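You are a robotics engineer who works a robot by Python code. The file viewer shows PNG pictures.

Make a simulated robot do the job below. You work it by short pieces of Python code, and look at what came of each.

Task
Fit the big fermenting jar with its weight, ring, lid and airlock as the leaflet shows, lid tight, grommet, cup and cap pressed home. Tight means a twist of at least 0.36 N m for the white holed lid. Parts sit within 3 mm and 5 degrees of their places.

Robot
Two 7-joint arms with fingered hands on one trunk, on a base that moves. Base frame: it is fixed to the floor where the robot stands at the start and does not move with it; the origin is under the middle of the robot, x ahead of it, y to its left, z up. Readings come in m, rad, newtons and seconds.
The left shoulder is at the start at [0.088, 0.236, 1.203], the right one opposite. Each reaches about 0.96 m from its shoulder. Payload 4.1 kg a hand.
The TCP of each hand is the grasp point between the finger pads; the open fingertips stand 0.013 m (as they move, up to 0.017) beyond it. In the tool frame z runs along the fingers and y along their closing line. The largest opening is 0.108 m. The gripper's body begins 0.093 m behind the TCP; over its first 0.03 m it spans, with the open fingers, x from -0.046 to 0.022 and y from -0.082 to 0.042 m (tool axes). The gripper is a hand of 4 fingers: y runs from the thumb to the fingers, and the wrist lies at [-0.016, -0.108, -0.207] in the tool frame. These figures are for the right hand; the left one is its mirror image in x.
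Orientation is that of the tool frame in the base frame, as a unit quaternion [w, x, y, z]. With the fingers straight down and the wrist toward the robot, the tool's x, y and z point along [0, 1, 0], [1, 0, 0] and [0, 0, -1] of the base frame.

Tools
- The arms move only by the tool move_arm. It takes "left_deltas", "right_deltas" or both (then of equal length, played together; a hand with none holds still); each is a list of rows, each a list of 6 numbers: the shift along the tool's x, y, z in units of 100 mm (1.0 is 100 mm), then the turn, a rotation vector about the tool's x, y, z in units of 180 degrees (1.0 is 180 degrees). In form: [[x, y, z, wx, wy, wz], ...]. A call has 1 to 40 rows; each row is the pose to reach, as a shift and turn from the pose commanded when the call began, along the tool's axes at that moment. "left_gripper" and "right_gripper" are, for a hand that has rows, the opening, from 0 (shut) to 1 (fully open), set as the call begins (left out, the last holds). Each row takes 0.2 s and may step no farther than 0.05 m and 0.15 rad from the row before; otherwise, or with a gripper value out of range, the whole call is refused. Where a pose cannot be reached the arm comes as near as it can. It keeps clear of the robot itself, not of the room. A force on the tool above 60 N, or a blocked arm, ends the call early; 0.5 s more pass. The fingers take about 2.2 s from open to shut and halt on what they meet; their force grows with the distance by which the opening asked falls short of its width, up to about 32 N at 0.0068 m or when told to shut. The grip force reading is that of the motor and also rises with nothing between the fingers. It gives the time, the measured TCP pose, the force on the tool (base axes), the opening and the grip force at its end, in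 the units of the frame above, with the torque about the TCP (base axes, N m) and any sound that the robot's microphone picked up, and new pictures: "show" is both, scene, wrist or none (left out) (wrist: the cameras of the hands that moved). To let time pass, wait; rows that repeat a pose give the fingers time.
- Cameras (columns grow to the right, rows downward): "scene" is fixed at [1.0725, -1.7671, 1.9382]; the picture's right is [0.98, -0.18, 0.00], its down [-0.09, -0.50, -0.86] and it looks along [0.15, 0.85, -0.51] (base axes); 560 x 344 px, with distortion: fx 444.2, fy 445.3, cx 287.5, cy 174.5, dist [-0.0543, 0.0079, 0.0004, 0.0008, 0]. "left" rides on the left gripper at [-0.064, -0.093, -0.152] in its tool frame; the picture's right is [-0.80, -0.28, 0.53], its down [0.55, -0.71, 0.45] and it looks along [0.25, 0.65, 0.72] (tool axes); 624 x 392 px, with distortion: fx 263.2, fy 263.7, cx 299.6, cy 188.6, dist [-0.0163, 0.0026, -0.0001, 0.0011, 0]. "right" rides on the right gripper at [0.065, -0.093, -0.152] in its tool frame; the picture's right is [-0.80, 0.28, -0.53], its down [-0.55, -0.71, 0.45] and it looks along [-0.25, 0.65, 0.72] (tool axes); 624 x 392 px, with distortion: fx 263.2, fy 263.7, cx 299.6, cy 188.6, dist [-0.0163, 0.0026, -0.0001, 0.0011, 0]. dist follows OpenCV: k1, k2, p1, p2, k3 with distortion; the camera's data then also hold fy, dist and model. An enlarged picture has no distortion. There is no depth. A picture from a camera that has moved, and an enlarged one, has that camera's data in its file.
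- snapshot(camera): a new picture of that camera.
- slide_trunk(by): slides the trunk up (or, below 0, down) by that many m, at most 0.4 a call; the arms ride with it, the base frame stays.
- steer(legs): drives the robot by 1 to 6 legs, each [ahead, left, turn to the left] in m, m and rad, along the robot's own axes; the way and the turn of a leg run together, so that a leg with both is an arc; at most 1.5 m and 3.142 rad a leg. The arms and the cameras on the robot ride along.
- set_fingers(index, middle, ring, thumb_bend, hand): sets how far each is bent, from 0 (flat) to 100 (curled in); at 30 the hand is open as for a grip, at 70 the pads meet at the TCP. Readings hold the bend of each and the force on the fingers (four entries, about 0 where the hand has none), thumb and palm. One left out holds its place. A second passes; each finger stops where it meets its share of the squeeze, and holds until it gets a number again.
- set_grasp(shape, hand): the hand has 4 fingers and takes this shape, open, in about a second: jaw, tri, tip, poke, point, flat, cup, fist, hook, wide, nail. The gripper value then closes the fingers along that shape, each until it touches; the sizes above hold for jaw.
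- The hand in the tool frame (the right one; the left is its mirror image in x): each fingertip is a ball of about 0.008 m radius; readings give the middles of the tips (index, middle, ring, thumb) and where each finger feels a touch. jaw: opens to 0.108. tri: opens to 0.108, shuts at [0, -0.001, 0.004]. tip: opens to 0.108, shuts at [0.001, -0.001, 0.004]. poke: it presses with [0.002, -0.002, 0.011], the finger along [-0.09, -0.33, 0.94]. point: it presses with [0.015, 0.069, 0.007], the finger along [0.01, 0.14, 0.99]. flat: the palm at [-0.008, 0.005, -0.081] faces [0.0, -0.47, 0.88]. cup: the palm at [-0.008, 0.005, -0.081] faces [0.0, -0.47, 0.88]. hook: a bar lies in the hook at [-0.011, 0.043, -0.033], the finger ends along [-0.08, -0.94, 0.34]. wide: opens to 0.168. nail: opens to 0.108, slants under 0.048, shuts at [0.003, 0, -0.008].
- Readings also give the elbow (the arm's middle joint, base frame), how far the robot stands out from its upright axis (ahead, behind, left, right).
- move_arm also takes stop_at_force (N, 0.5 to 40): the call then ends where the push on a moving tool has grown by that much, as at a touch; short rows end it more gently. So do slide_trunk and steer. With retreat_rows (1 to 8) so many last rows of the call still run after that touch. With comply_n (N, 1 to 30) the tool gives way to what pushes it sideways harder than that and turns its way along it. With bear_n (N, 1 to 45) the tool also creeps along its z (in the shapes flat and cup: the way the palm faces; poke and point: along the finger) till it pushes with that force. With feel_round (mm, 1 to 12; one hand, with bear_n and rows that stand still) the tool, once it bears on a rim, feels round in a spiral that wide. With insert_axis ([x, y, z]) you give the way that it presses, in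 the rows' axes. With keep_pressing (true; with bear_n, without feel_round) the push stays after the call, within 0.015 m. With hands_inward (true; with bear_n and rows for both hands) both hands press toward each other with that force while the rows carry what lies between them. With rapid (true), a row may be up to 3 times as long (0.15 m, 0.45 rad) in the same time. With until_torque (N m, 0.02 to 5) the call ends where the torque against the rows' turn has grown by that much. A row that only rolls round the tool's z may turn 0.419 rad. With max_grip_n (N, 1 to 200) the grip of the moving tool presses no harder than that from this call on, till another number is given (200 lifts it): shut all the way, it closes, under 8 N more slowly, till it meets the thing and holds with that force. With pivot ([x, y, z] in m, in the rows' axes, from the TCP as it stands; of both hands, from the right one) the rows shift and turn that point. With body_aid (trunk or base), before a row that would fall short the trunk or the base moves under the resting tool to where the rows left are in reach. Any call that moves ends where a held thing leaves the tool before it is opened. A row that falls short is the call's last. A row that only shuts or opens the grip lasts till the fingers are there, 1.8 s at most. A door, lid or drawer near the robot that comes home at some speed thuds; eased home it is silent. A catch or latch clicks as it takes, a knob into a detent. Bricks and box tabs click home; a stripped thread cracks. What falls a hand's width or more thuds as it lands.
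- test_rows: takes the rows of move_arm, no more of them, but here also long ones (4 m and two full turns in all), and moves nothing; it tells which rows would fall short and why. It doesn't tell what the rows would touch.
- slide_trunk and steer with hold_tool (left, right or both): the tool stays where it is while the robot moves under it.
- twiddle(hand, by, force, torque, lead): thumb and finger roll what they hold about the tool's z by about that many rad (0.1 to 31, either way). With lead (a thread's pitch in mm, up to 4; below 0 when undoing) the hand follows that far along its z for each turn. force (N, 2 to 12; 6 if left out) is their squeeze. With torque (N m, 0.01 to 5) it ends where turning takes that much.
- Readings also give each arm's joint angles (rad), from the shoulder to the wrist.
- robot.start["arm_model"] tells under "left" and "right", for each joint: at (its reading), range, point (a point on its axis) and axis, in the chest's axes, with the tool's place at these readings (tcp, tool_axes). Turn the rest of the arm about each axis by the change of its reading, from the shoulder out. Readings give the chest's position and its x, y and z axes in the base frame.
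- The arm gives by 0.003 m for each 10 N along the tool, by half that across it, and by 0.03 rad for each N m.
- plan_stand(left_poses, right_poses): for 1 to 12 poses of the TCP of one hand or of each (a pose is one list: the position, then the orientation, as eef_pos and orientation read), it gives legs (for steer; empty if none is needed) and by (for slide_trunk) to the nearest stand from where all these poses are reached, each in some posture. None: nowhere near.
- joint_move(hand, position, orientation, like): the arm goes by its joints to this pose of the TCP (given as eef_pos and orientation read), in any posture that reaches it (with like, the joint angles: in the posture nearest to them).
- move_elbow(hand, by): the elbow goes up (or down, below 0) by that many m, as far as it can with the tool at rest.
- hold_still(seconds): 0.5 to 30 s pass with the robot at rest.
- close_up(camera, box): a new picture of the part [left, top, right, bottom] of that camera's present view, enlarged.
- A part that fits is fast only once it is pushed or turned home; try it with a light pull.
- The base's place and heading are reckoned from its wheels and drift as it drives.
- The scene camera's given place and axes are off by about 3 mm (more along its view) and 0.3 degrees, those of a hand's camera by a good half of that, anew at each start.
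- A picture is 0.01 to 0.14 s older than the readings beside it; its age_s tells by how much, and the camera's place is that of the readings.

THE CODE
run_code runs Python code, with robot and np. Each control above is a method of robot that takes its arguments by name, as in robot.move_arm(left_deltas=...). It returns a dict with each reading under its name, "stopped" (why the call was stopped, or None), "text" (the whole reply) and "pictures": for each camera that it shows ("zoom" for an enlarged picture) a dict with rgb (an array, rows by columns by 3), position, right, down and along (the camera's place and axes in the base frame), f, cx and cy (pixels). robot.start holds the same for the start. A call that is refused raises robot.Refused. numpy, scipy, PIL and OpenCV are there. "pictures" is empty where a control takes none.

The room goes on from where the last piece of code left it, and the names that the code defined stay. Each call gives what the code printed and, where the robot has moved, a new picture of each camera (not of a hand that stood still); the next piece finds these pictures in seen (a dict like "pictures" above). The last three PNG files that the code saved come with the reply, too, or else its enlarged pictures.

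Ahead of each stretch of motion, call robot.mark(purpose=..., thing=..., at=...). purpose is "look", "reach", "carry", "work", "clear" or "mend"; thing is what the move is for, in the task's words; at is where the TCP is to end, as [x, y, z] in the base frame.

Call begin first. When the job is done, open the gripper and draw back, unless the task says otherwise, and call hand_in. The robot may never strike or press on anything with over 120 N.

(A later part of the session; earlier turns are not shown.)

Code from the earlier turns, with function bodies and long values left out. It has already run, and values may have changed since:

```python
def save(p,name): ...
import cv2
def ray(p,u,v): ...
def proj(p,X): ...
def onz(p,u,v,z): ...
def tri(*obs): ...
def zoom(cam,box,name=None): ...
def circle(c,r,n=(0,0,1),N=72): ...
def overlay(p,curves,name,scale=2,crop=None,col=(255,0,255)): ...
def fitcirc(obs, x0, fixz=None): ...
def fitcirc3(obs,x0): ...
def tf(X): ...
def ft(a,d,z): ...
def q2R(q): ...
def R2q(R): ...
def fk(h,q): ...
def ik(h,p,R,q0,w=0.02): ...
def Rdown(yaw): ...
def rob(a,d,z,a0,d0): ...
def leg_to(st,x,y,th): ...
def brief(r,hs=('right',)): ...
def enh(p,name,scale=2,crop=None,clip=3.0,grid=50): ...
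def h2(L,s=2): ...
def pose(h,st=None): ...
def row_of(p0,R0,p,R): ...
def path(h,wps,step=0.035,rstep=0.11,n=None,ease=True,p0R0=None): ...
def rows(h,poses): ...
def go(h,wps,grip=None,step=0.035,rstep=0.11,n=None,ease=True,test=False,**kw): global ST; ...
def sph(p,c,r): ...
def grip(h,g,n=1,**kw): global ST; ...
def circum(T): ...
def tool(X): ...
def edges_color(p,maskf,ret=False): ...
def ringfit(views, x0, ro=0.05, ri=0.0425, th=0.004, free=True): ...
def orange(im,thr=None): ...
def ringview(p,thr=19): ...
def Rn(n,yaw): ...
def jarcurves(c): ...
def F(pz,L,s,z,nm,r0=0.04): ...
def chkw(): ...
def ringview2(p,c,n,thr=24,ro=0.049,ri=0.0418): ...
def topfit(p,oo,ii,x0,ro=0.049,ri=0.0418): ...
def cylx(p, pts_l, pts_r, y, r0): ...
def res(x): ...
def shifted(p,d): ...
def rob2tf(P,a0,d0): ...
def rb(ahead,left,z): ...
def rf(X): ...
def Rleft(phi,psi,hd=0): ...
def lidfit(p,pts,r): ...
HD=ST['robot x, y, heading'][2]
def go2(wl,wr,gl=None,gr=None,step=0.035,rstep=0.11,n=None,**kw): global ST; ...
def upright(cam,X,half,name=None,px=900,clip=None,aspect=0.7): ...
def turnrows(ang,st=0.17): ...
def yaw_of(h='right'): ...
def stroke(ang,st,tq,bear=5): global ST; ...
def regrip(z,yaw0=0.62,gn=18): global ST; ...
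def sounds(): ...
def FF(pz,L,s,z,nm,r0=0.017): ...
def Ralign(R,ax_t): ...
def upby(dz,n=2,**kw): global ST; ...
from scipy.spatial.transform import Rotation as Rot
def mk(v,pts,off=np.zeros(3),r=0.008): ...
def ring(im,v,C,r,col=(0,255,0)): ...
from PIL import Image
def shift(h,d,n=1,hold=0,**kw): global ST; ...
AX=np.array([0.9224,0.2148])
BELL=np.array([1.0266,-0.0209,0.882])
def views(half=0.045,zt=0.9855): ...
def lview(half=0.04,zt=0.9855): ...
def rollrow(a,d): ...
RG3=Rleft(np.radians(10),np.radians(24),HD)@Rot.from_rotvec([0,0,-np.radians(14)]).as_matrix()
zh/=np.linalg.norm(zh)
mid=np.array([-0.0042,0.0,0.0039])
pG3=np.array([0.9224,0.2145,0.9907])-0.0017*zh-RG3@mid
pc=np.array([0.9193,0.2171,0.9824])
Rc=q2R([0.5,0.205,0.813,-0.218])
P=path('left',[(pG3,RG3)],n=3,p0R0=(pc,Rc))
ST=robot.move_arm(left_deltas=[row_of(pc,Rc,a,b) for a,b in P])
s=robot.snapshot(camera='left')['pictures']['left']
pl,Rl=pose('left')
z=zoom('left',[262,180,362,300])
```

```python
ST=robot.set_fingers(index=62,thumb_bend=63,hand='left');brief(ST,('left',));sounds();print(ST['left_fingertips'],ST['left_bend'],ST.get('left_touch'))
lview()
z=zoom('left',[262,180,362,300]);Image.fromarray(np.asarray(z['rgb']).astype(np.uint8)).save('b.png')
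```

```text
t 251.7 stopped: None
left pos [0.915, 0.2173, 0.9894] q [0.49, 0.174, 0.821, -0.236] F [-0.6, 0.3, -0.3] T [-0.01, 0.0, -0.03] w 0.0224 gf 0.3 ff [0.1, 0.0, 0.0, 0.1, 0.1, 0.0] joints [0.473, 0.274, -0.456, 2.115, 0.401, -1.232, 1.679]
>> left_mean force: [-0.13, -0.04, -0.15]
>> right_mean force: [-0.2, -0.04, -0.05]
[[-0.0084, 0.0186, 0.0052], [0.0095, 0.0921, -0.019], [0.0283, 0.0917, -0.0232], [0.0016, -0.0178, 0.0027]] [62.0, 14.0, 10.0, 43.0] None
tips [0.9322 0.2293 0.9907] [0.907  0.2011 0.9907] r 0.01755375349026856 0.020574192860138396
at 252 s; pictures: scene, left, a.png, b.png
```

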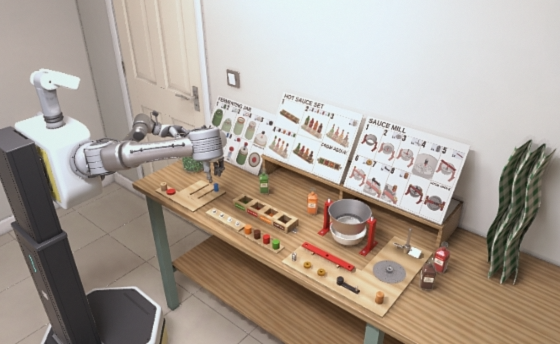

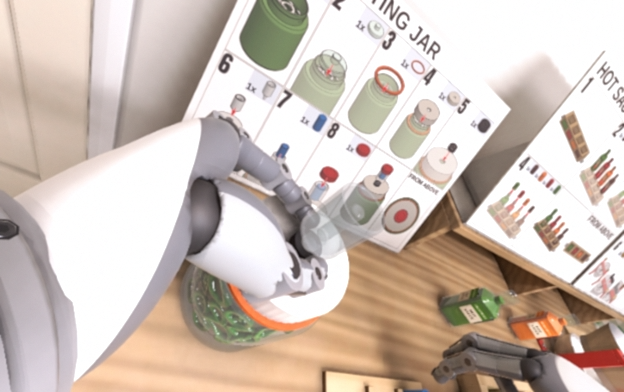

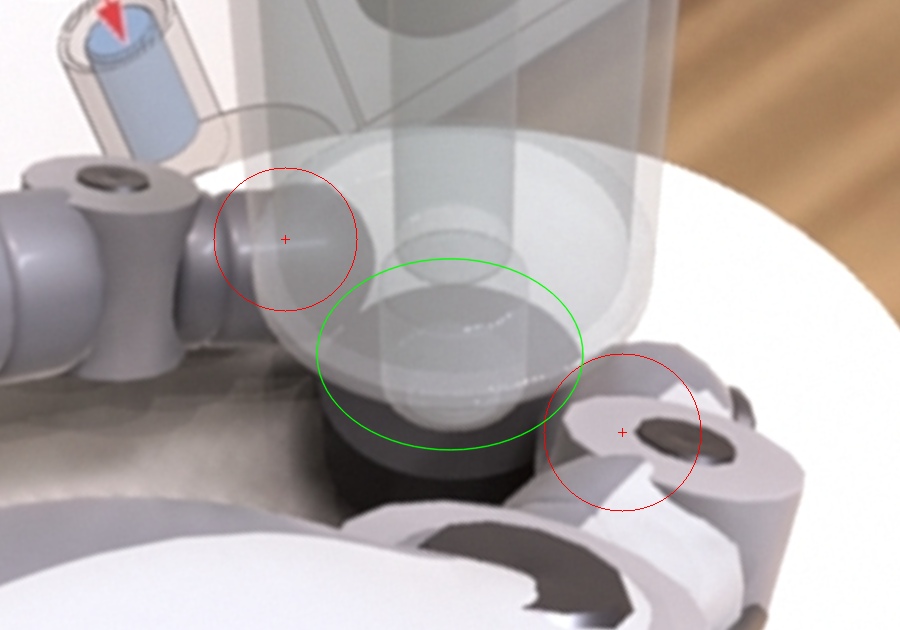

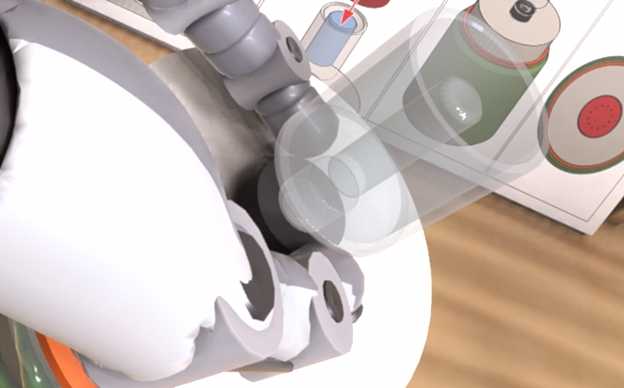

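```python
ST=robot.set_fingers(thumb_bend=64.3,hand='left');brief(ST,('left',));sounds();print(ST['left_fingertips'],ST['left_bend'],ST.get('left_touch'))
if max(ST['left_finger forces'])<3 and ST['left_fingertips'][3][1]>-0.019:
    robot.mark(purpose='work',thing='grommet',at=[0.9155,0.2177,0.985])
    p,R=pose('left')
    ds=[np.array([0.0003,0.0004,0])*min(1,i/2)+[0,0,-0.001*i] for i in range(1,9)]
    ST=robot.move_arm(left_deltas=[[*(R.T@d*10),0,0,0] for d in ds],stop_at_force=9);brief(ST,('left',));sounds();print(ST['left_fingertips'],ST['left_bend'],ST.get('left_touch'))
lview()
upright('left',[*AX,1.005],0.06,aspect=0.9,name='b.png')
```

```text
t 252.6 stopped: None
left pos [0.915, 0.2173, 0.9894] q [0.49, 0.174, 0.821, -0.236] F [0.7, 0.5, -0.3] T [-0.02, 0.02, -0.05] w 0.0209 gf 0.1 ff [0.1, 0.0, 0.0, 0.0, 0.1, 0.0] joints [0.473, 0.274, -0.456, 2.115, 0.401, -1.232, 1.679]
>> left_mean force: [0.1, 0.05, 0.17]
>> right_mean force: [-0.02, -0.13, -0.04]
[[-0.0084, 0.0186, 0.0052], [0.0095, 0.0921, -0.019], [0.0283, 0.0917, -0.0232], [-0.0002, -0.018, 0.0045]] [62.0, 14.0, 10.0, 41.0] None
t 254.6 stopped: None
left pos [0.9137, 0.216, 0.9821] q [0.491, 0.176, 0.82, -0.235] F [-1.0, -1.1, 2.5] T [0.01, -0.03, -0.04] w 0.0202 gf 5.3 ff [3.6, 0.0, 0.0, 0.1, 6.6, 0.0] joints [0.459, 0.274, -0.457, 2.107, 0.398, -1.211, 1.669]
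[[-0.0089, 0.0186, 0.0049], [0.0095, 0.0921, -0.019], [0.0283, 0.0917, -0.0232], [0.0007, -0.0147, 0.0022]] [61.0, 14.0, 10.0, 64.0] [[-0.0074, 0.0144, 0.0033], None, None, [-0.0016, -0.009, 0.0049]]
tips [0.931  0.2281 0.9841] [0.9073 0.2026 0.9837] r 0.015851725559740203 0.019357109802126914
touch [0.9269 0.2256 0.9843] 0.01175710062098688
touch [0.9133 0.2057 0.9834] 0.012856828932635327
at 255 s; pictures: scene, left, a.png, b.png
```

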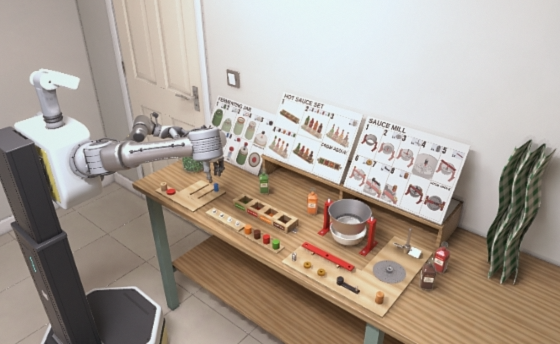

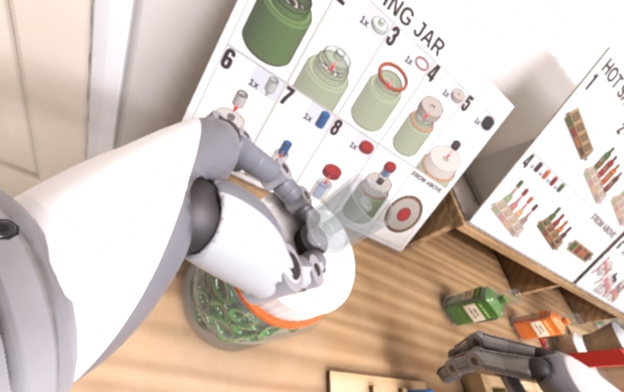

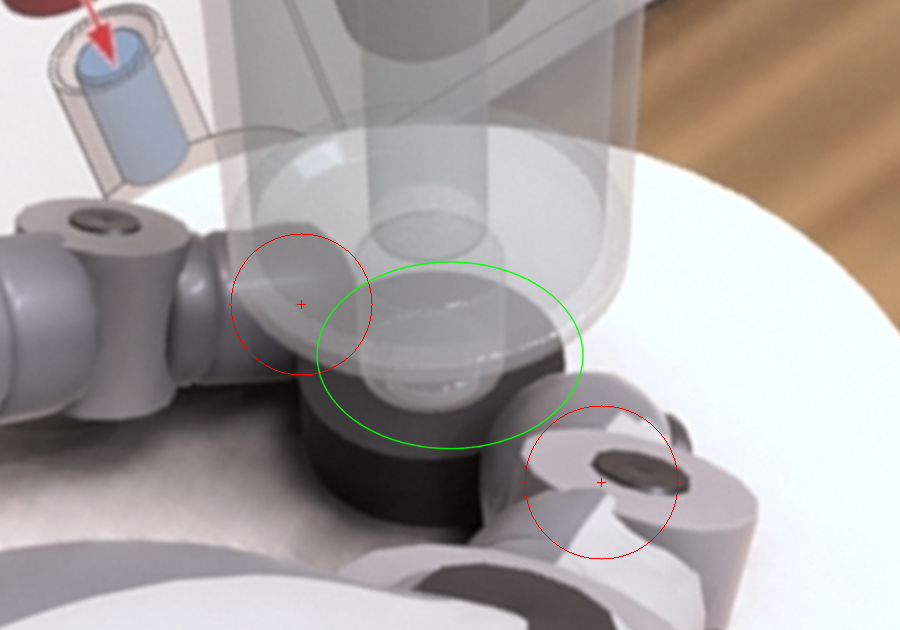

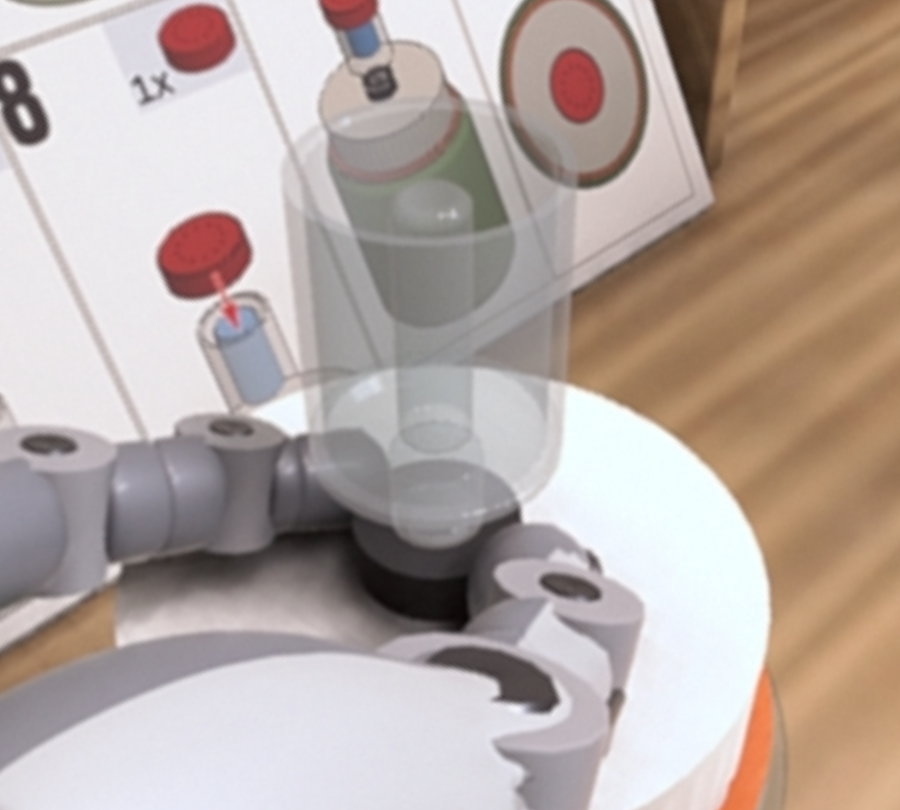

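```python
p,R=pose('left')
ds=[np.array([0.0002,0.0002,-0.001])*i for i in range(1,5)]
ST=robot.move_arm(left_deltas=[[*(R.T@d*10),0,0,0] for d in ds],stop_at_force=7);brief(ST,('left',));sounds();print(ST['left_fingertips'],ST['left_bend'],ST.get('left_touch'))
lview()
upright('left',[*AX,1.005],0.06,aspect=0.9,name='b.png')
```

```text
t 256.2 stopped: stopped in row 4 (left hand): the force on the tool changed by as much as was asked; the commanded pose now lies on the row's line, as far along as the tool got
left pos [0.9151, 0.2176, 0.9823] q [0.493, 0.176, 0.818, -0.238] F [-1.3, 0.2, 2.2] T [-0.07, 0.03, -0.03] w 0.0201 gf 6.5 ff [5.2, 0.0, 0.0, 0.0, 8.4, 0.1] joints [0.457, 0.272, -0.456, 2.105, 0.401, -1.206, 1.667]
[[-0.0101, 0.0185, 0.0046], [0.0095, 0.0921, -0.019], [0.0283, 0.0917, -0.0232], [0.0007, -0.0147, 0.0022]] [62.0, 14.0, 10.0, 63.0] [[-0.0078, 0.0133, 0.0037], None, None, [0.0006, -0.0104, 0.0041]]
tips [0.9327 0.2297 0.9855] [0.9087 0.2043 0.984 ] r 0.018114544465989854 0.017283743710175513
touch [0.9283 0.2261 0.9849] 0.012698471262600404
touch [0.9124 0.2067 0.9824] 0.012873540364718536
at 256 s; pictures: scene, a.png, b.png
```

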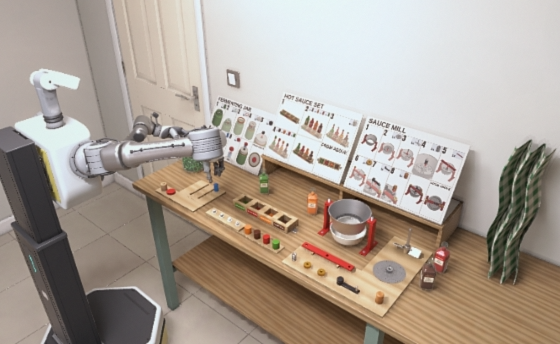

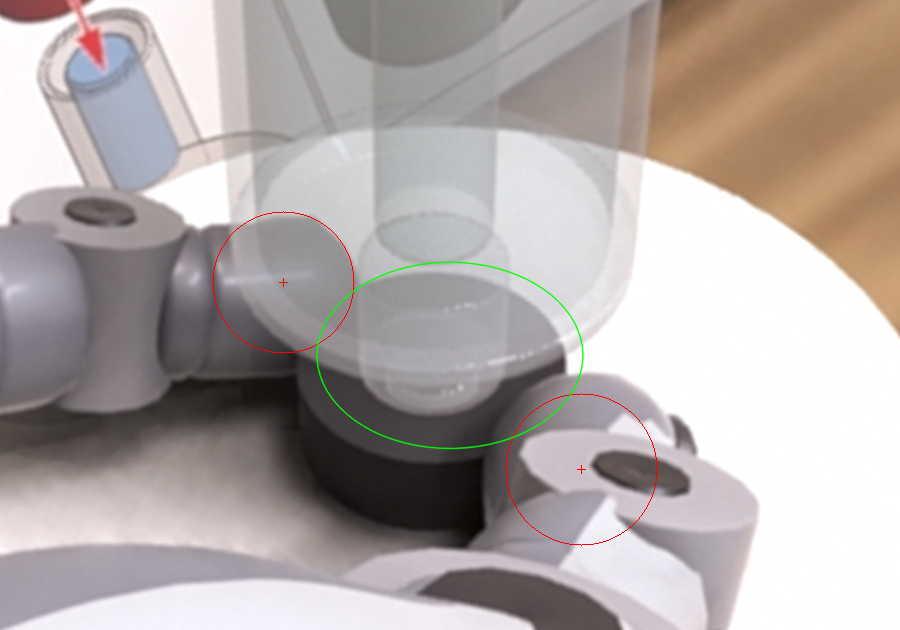

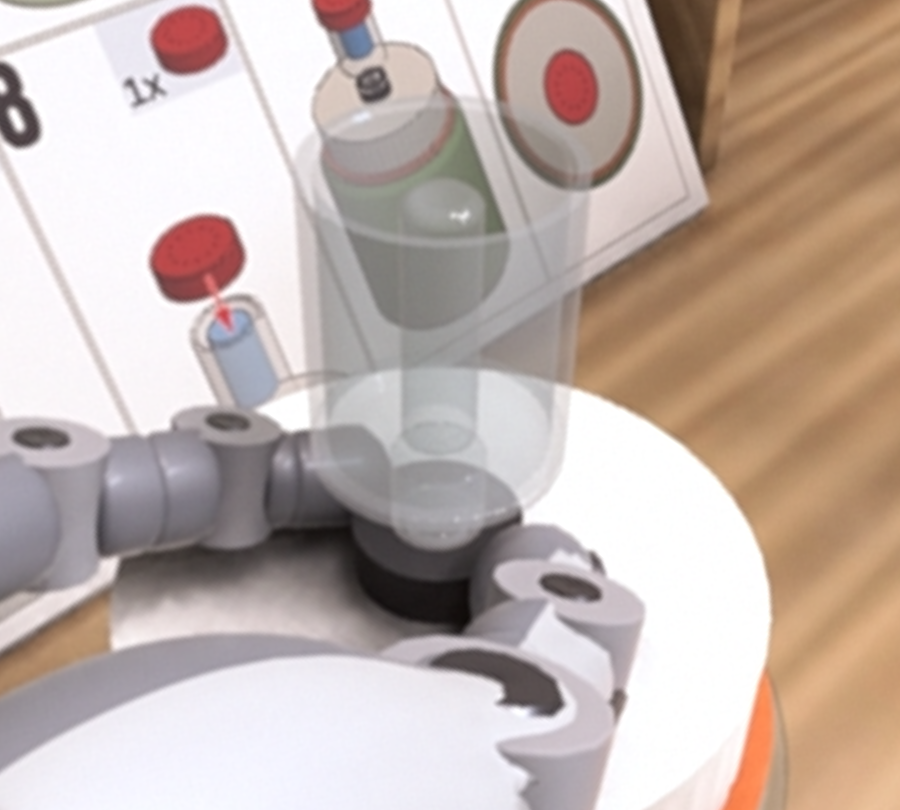

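```python
p,R=pose('left')
ds=[np.array([0.00015,0.0,-0.001])*i for i in (1.5,3,4,5,6,7,8,9)]
ST=robot.move_arm(left_deltas=[[*(R.T@d*10),0,0,0] for d in ds],stop_at_force=14);brief(ST,('left',));sounds();print(ST['left_fingertips'],ST['left_bend'],ST.get('left_touch'))
lview()
upright('left',[*AX,1.005],0.06,aspect=0.9,name='b.png')
```

```text
t 257.4 stopped: stopped in row 4 (left hand): the held thing left the tool; the commanded pose is now the measured one
left pos [0.9159, 0.216, 0.9824] q [0.493, 0.174, 0.819, -0.235] F [-1.9, -1.3, 0.6] T [-0.01, -0.03, 0.0] w 0.0207 gf 4.1 ff [3.1, 0.0, 0.1, 0.0, 5.6, 0.0] joints [0.457, 0.267, -0.459, 2.107, 0.389, -1.213, 1.67]
[[-0.0102, 0.0185, 0.0046], [0.0095, 0.0921, -0.019], [0.0283, 0.0917, -0.0232], [0.0007, -0.0147, 0.0022]] [61.0, 14.0, 10.0, 63.0] [[-0.0082, 0.0146, 0.0039], None, None, [-0.0028, -0.0084, 0.0031]]
tips [0.9334 0.2282 0.9857] [0.9096 0.2026 0.984 ] r 0.017375923035623356 0.017678449787079442
touch [0.93   0.2255 0.985 ] 0.013115998262638345
touch [0.9151 0.2072 0.9854] 0.010582073397127197
at 257 s; pictures: scene, a.png, b.png
```

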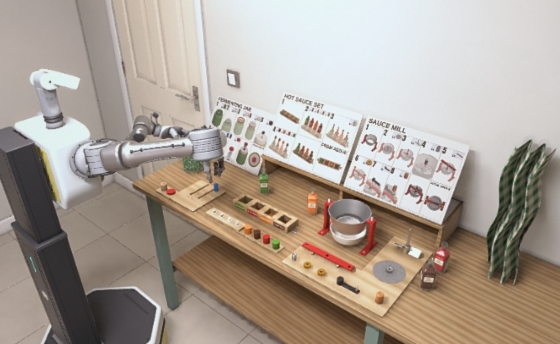

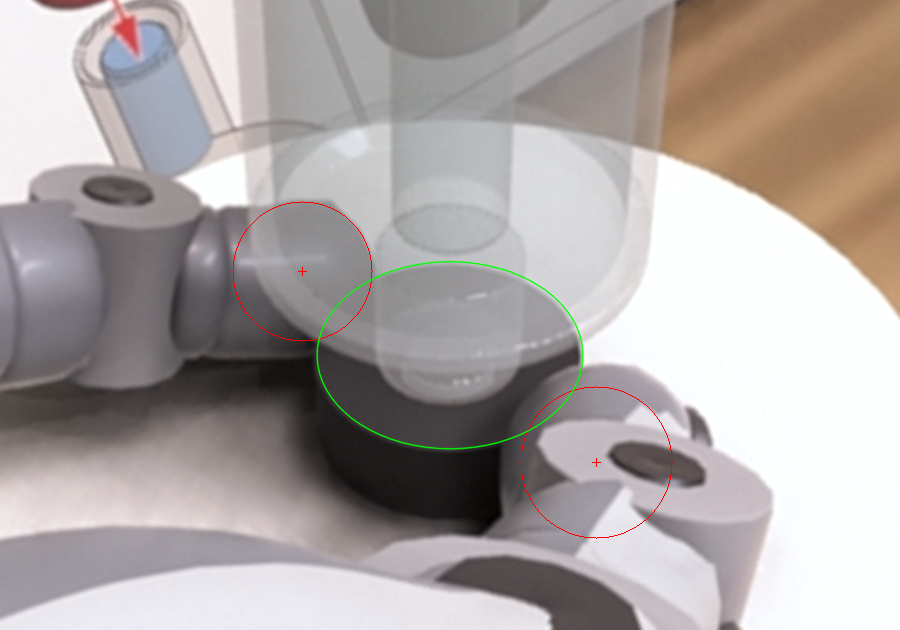

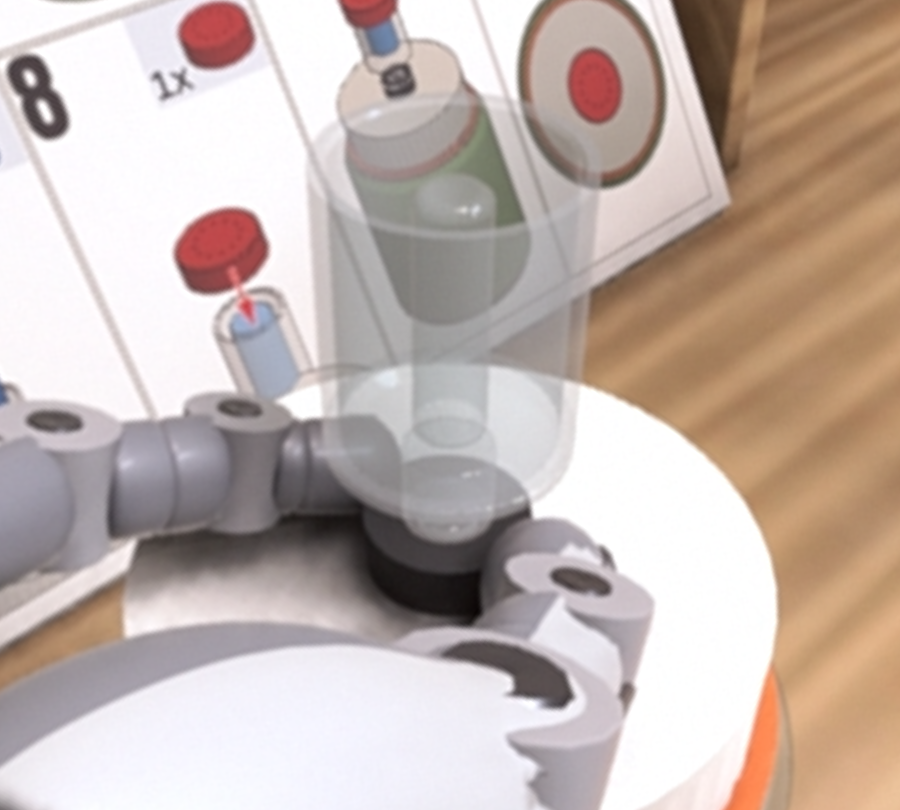

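```python
robot.mark(purpose='mend',thing='grommet',at=[0.9157,0.2165,0.986])
p,R=pose('left')
ds=[np.array([-0.0001,-0.0001,0.0012])*i for i in (1,2,3)]
ST=robot.move_arm(left_deltas=[[*(R.T@d*10),0,0,0] for d in ds]);brief(ST,('left',));sounds();print(ST['left_fingertips'],ST['left_bend'],ST.get('left_touch'))
lview()
upright('left',[*AX,1.005],0.06,aspect=0.9,name='b.png')
```

```text
t 258.5 stopped: None
left pos [0.9144, 0.2165, 0.9858] q [0.492, 0.174, 0.82, -0.235] F [-1.8, -1.4, 0.8] T [-0.01, -0.02, 0.01] w 0.0189 gf 4.4 ff [3.2, 0.1, 0.0, 0.1, 5.2, 0.0] joints [0.464, 0.267, -0.457, 2.11, 0.391, -1.222, 1.674]
[[-0.0093, 0.0208, 0.0041], [0.0095, 0.0921, -0.019], [0.0283, 0.0917, -0.0232], [-0.0004, -0.013, 0.0018]] [61.0, 14.0, 10.0, 64.0] [[-0.0054, 0.0157, 0.0052], None, None, [-0.0014, -0.0069, 0.0029]]
tips [0.9324 0.231  0.9879] [0.9092 0.2047 0.9882] r 0.018976992059254183 0.016643860342845103
touch [0.9287 0.2263 0.9851] 0.013156829965167616
touch [0.9136 0.2091 0.9873] 0.010510682533547295
at 258 s; pictures: scene, left, a.png, b.png
```

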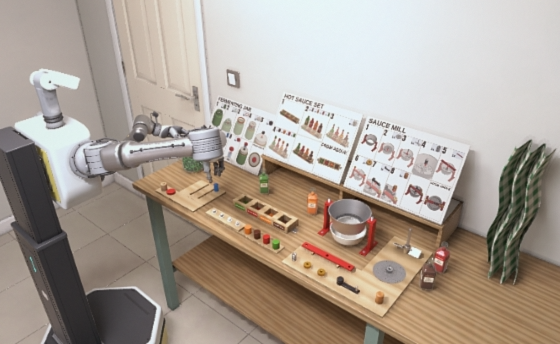

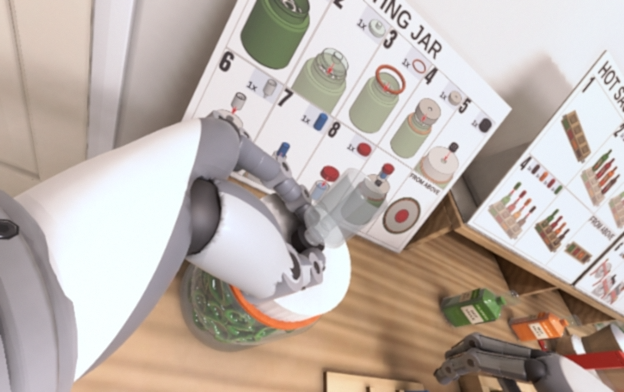

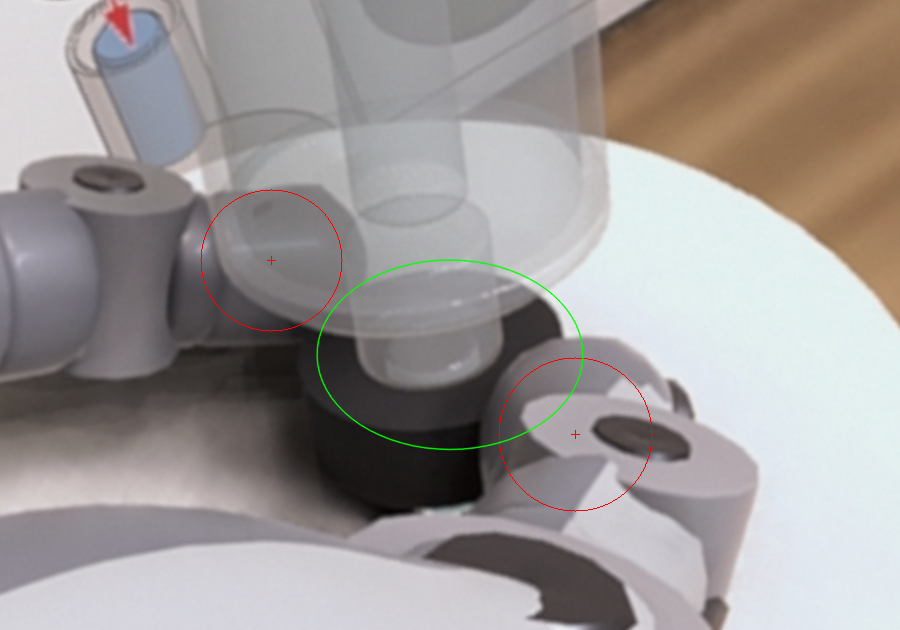

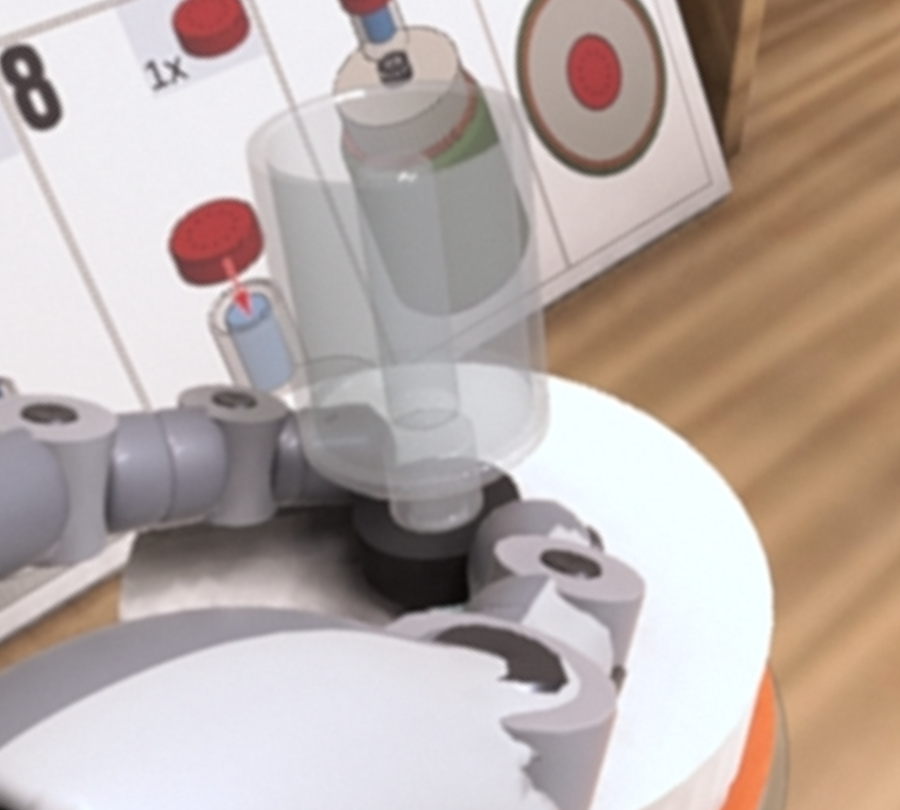

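```python
robot.mark(purpose='work',thing='grommet',at=[0.9157,0.2165,0.980])
p,R=pose('left')
ds=[np.array([0,0,-0.0015])*i for i in (1,2,3,4)]
ST=robot.move_arm(left_deltas=[[*(R.T@d*10),0,0,0] for d in ds]);brief(ST,('left',));sounds();print(ST['left_fingertips'],ST['left_bend'],ST.get('left_touch'))
lview()
upright('left',[*AX,1.005],0.06,aspect=0.9,name='b.png')
```

```text
t 259.5 stopped: None
left pos [0.9144, 0.2168, 0.9823] q [0.495, 0.176, 0.819, -0.232] F [-0.7, 0.6, 6.5] T [0.0, -0.03, -0.01] w 0.0189 gf 7.0 ff [7.7, 0.0, 0.0, 0.0, 6.7, 0.0] joints [0.456, 0.267, -0.457, 2.107, 0.386, -1.206, 1.667]
[[-0.0104, 0.0179, 0.005], [0.0095, 0.0921, -0.019], [0.0283, 0.0917, -0.0232], [0.0003, -0.0153, 0.0017]] [63.0, 14.0, 10.0, 63.0] [[-0.0067, 0.0128, 0.0053], None, None, [-0.0008, -0.0098, 0.0033]]
tips [0.932  0.2283 0.9859] [0.9076 0.2032 0.9845] r 0.01653879775746795 0.01883577826794349
touch [0.9279 0.2241 0.9835] 0.01080241249870142
touch [0.9121 0.2068 0.9837] 0.013057924273989762
at 260 s; pictures: scene, left, a.png, b.png
```

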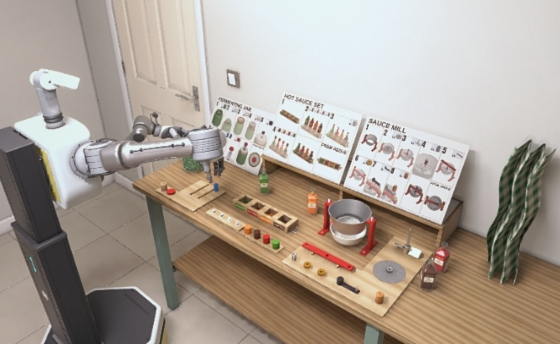

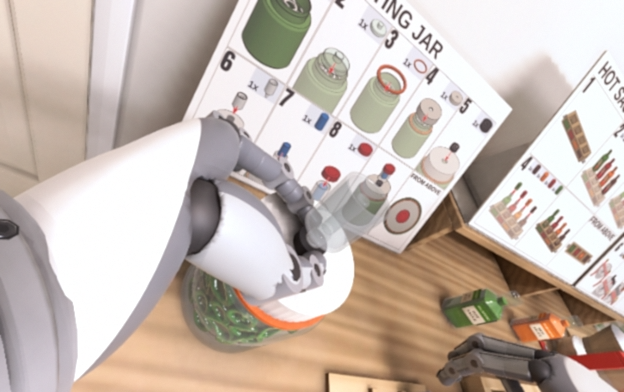

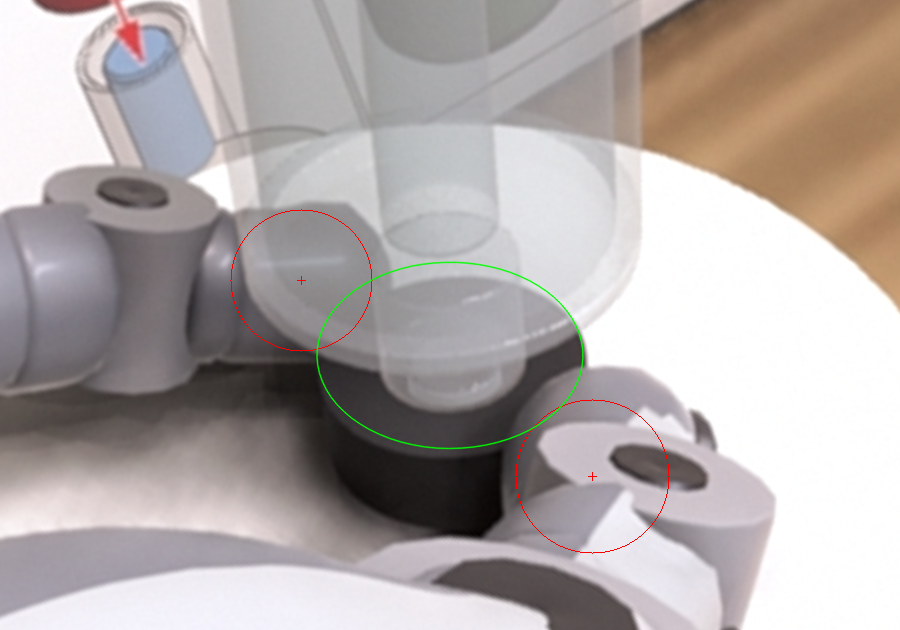

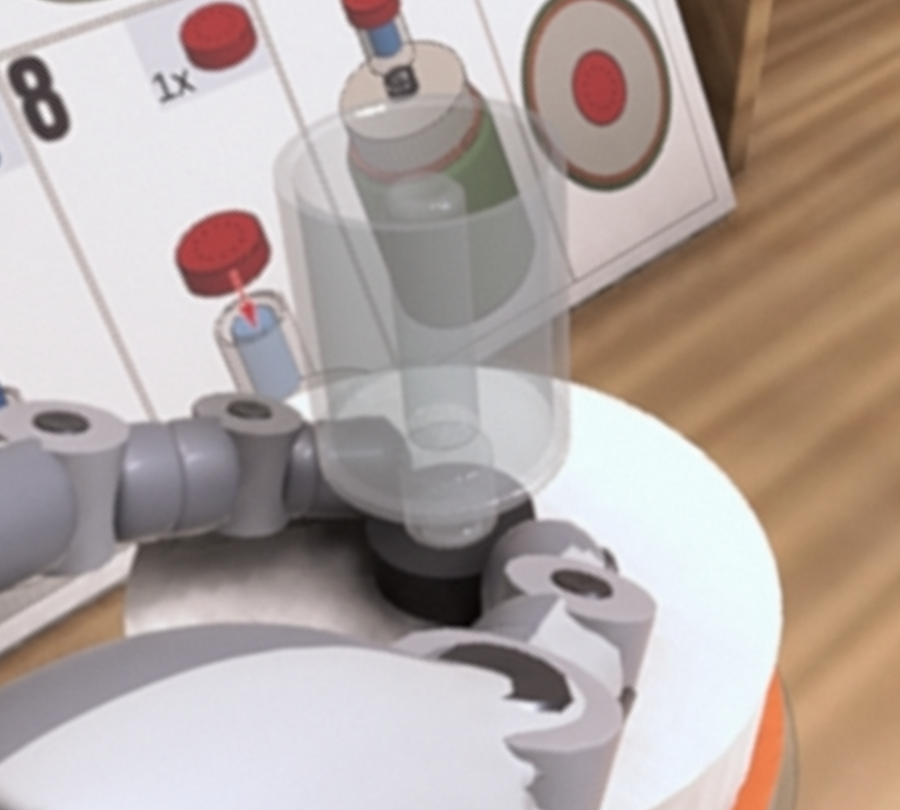

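```python
p,R=pose('left');c=np.array([-0.005,0.001,0.003])
rw=[rollrow(np.radians(3.5)*min(1,i/3),[0,0,-0.001*i]) for i in (1,2,3,4)]
ST=robot.move_arm(left_deltas=rw);brief(ST,('left',));sounds();print(ST['left_fingertips'],ST['left_bend'],ST.get('left_touch'))
lview()
upright('left',[*AX,1.005],0.06,aspect=0.9,name='b.png')
```

```text
t 260.7 stopped: stopped in row 4 (left hand): the held thing left the tool; the commanded pose is now the measured one
left pos [0.9159, 0.216, 0.9828] q [0.503, 0.193, 0.812, -0.225] F [-0.9, -1.9, 1.5] T [-0.1, 0.04, 0.03] w 0.0202 gf 6.3 ff [3.1, 0.0, 0.1, 0.0, 10.2, 0.1] joints [0.443, 0.276, -0.459, 2.105, 0.394, -1.157, 1.63]
>> heard: snap
[[-0.009, 0.0205, 0.0039], [0.0095, 0.0921, -0.019], [0.0283, 0.0917, -0.0232], [-0.0007, -0.014, 0.0019]] [61.0, 14.0, 10.0, 64.0] [[-0.0073, 0.014, 0.0037], None, None, [0.0015, -0.011, 0.0067]]
tips [0.9336 0.2299 0.9859] [0.91   0.2033 0.9851] r 0.0188181691955467 0.016868822676088
touch [0.9292 0.2248 0.9855] 0.012132241894451671
touch [0.9142 0.2033 0.9807] 0.014097583149410875
at 261 s; pictures: scene, a.png, b.png
```

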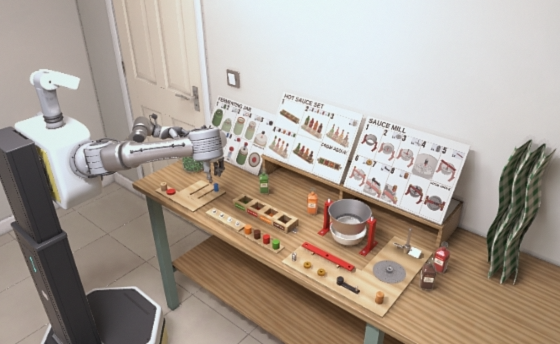

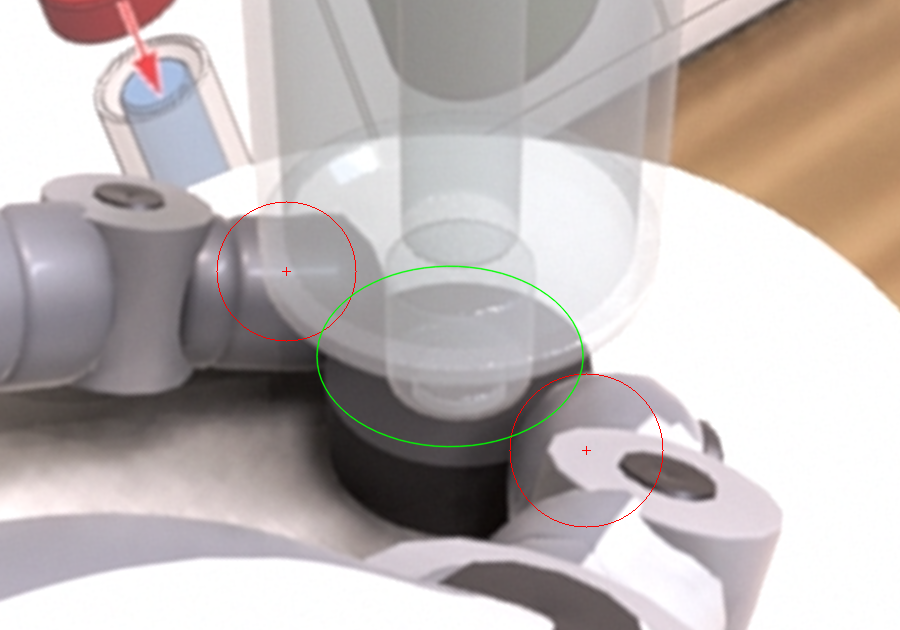

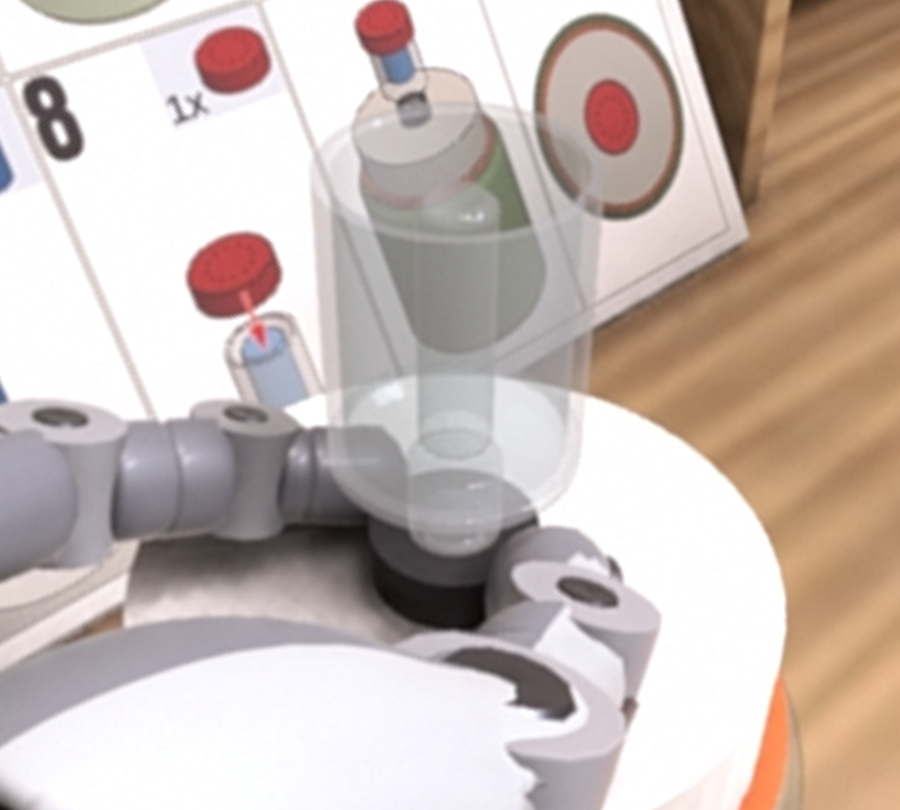

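```python
robot.mark(purpose='work',thing='grommet',at=[0.9159,0.216,0.981])
p,R=pose('left')
ST=robot.move_arm(left_deltas=[[0,0,0,0,0,0]]*4,bear_n=7,insert_axis=[float(v) for v in R.T@np.array([0,0,-1.])],keep_pressing=True);brief(ST,('left','right'));sounds();print(ST['left_fingertips'],ST['left_bend'],ST.get('left_touch'))
upright('left',[*AX,1.005],0.06,aspect=0.9,name='a.png')
vb=upright('right',BELL-[0,0,0.005],0.055,px=1100)
pr,Rr_=pose('right');print('cam in tool',Rr_.T@(vb['position']-pr))
hsv=cv2.cvtColor(vb['rgb'],cv2.COLOR_RGB2HSV);m=((hsv[...,0]>95)&(hsv[...,0]<120)&(hsv[...,1]>90)).astype(np.uint8)
n_,lab,stt,_=cv2.connectedComponentsWithStats(m);k=1+np.argmax(stt[1:,4]);m=(lab==k).astype(np.uint8)
cnt=max(cv2.findContours(m,cv2.RETR_EXTERNAL,cv2.CHAIN_APPROX_NONE)[0],key=len)[:,0,:].astype(float)
from scipy.optimize import least_squares
def vproj(v,X):
    d=np.atleast_2d(X)-v['position'];zc=d@v['along'];return np.stack([v['cx']+v['f']*(d@v['right'])/zc,v['cy']+v['f']*(d@v['down'])/zc],1)
def cylfit(v,cnt,x0,zb):
    a=np.linspace(0,2*np.pi,90,endpoint=False);C=np.stack([np.cos(a),np.sin(a),0*a],1)
    def res(x):
        P=np.vstack([np.array([x[0],x[1],zb])+x[2]*C,np.array([x[0],x[1],x[3]])+x[2]*C])
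        h=cv2.convexHull(vproj(v,P).astype(np.float32))
        return np.array([cv2.pointPolygonTest(h,(float(u),float(w)),True) for u,w in cnt[::4]])
    r=least_squares(res,x0,loss='soft_l1',diff_step=None,x_scale=1e-3,jac=lambda x:np.stack([(res(x+e*1e-4)-res(x-e*1e-4))/2e-4 for e in np.eye(4)],1))
    return r.x,np.abs(r.fun).mean()
fit,e=cylfit(vb,cnt,[1.0266,-0.0209,0.0105,0.882],0.8495);print(fit,e)
tips=[pr+Rr_@np.array(t) for t in ST['right_fingertips']]
im=mk(vb,[tips[0],tips[1],tips[3]],r=0.007);ring(im,vb,[fit[0],fit[1],fit[3]],fit[2]);ring(im,vb,[fit[0],fit[1],0.8495],fit[2]);Image.fromarray(im).save('c.png')
vs=upright('scene',[1.05,-0.035,0.895],0.06,name='b.png',aspect=0.9)
```

```text
t 262.3 stopped: stopped in row 4 (left hand): the held thing left the tool; the commanded pose is now the measured one
left pos [0.9158, 0.2159, 0.9832] q [0.503, 0.196, 0.811, -0.223] F [0.0, -0.8, 2.1] T [0.04, -0.04, -0.01] w 0.0187 gf 5.3 ff [5.4, 0.0, 0.0, 0.0, 5.4, 0.0] joints [0.442, 0.274, -0.459, 2.107, 0.391, -1.154, 1.628]
right pos [1.0275, -0.021, 0.9219] q [-0.001, 0.263, 0.965, 0.003] F [-0.3, 0.0, 0.3] T [-0.02, 0.01, -0.02] w 0.0455 gf 0.1 ff [0.1, 0.0, 0.0, 0.1, 0.0, 0.0] joints [1.492, 1.384, -1.672, 2.035, -2.058, 0.714, -2.192]
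>> left_mean force: [-1.41, -1.17, 5.54]
>> right_mean force: [0.04, 0.17, -0.03]
[[-0.0103, 0.0179, 0.0039], [0.0095, 0.0921, -0.019], [0.0283, 0.0917, -0.0232], [-0.0007, -0.014, 0.0019]] [63.0, 14.0, 10.0, 64.0] [[-0.008, 0.0135, 0.0046], None, None, [-0.0006, -0.0083, 0.0031]]
cam in tool [ 0.0637 -0.0934 -0.1513]
[ 1.0306 -0.0212  0.0081  0.8865] 12.298074628476527
at 262 s; pictures: scene, a.png, c.png, b.png
```

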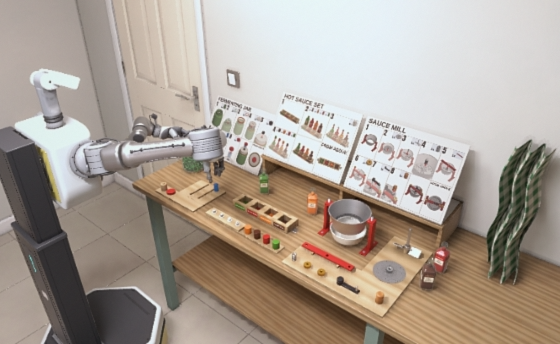

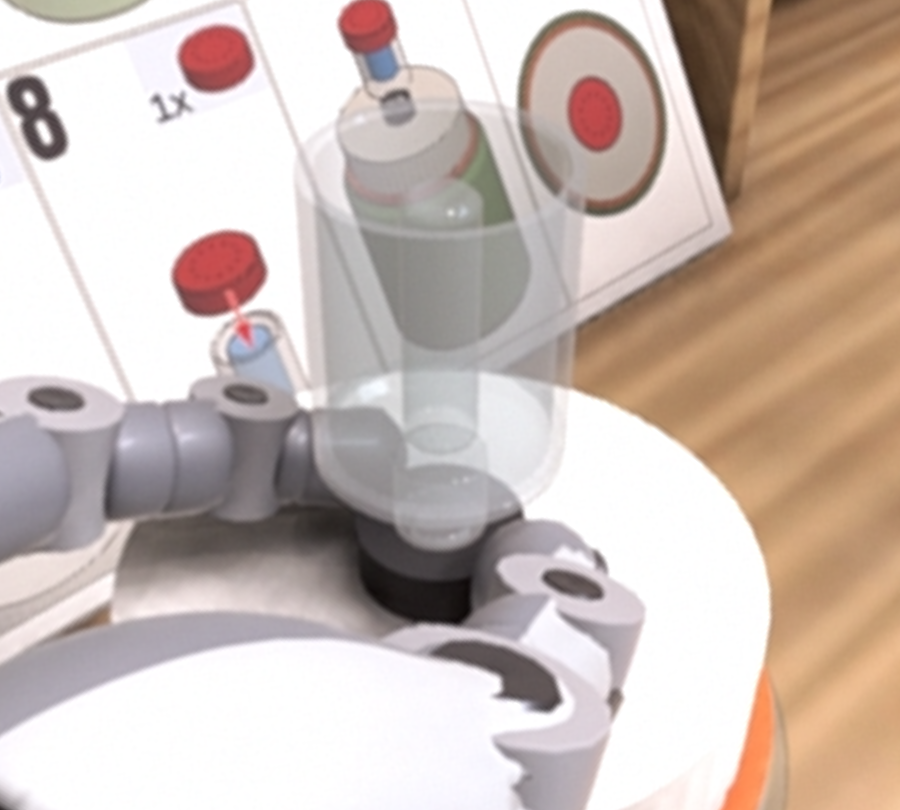

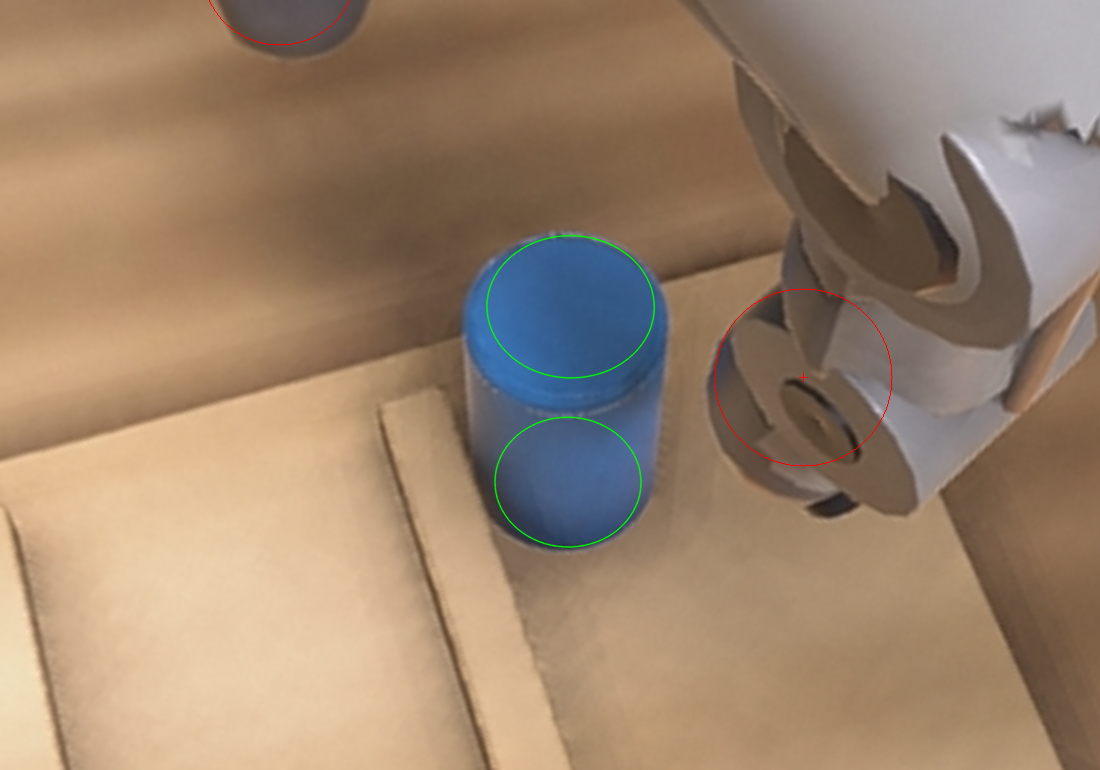

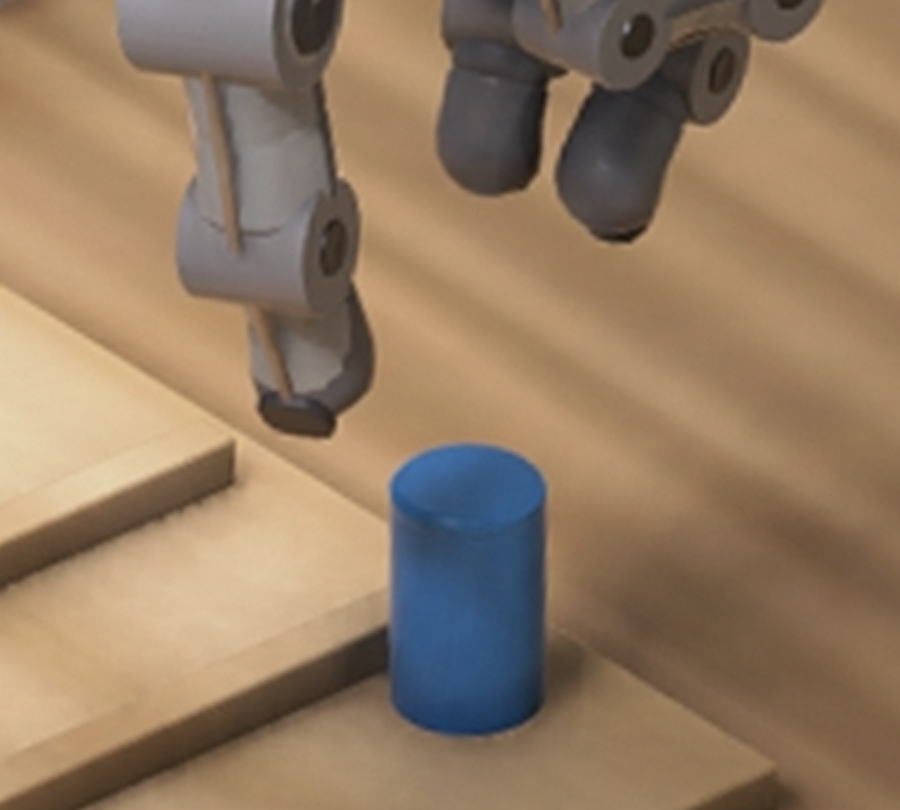

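```python
pts=np.array([(464,322),(668,320),(566,233),(495,258),(640,260),(566,553),(650,500),(520,540),(610,540),(660,420),(469,410)],float)
fit,e=cylfit(vb,np.repeat(pts,4,0),[1.029,-0.0215,0.0105,0.882],0.8495);print(fit,e)
im=vb['rgb'].copy();ring(im,vb,[fit[0],fit[1],fit[3]],fit[2]);ring(im,vb,[fit[0],fit[1],0.8495],fit[2]);Image.fromarray(im).save('c.png')
pr,Rr_=pose('right');print('bell top in tool',Rr_.T@(np.array([fit[0],fit[1],fit[3]])-pr))
# scene check: fingertips against the cup
tips=[pr+Rr_@np.array(t) for t in ST['right_fingertips']]
for nm,X,uv in (('index',tips[0],(490,140)),('middle',tips[1],(610,182)),('thumb',tips[3],(318,362)),('bell',np.array([fit[0],fit[1],fit[3]]),(468,490))):
    print(nm,(np.array(uv)-vproj(vs,X)[0])/7.5)
```

```text
[ 1.0317 -0.0202  0.0102  0.8816] 0.5000893566321386
bell top in tool [-0.0034  0.0026  0.0403]
index [20.1174  5.6519]
middle [20.6587  8.7601]
thumb [18.7569  7.8816]
bell [20.3583  7.715 ]
at 262 s; pictures: c.png
```

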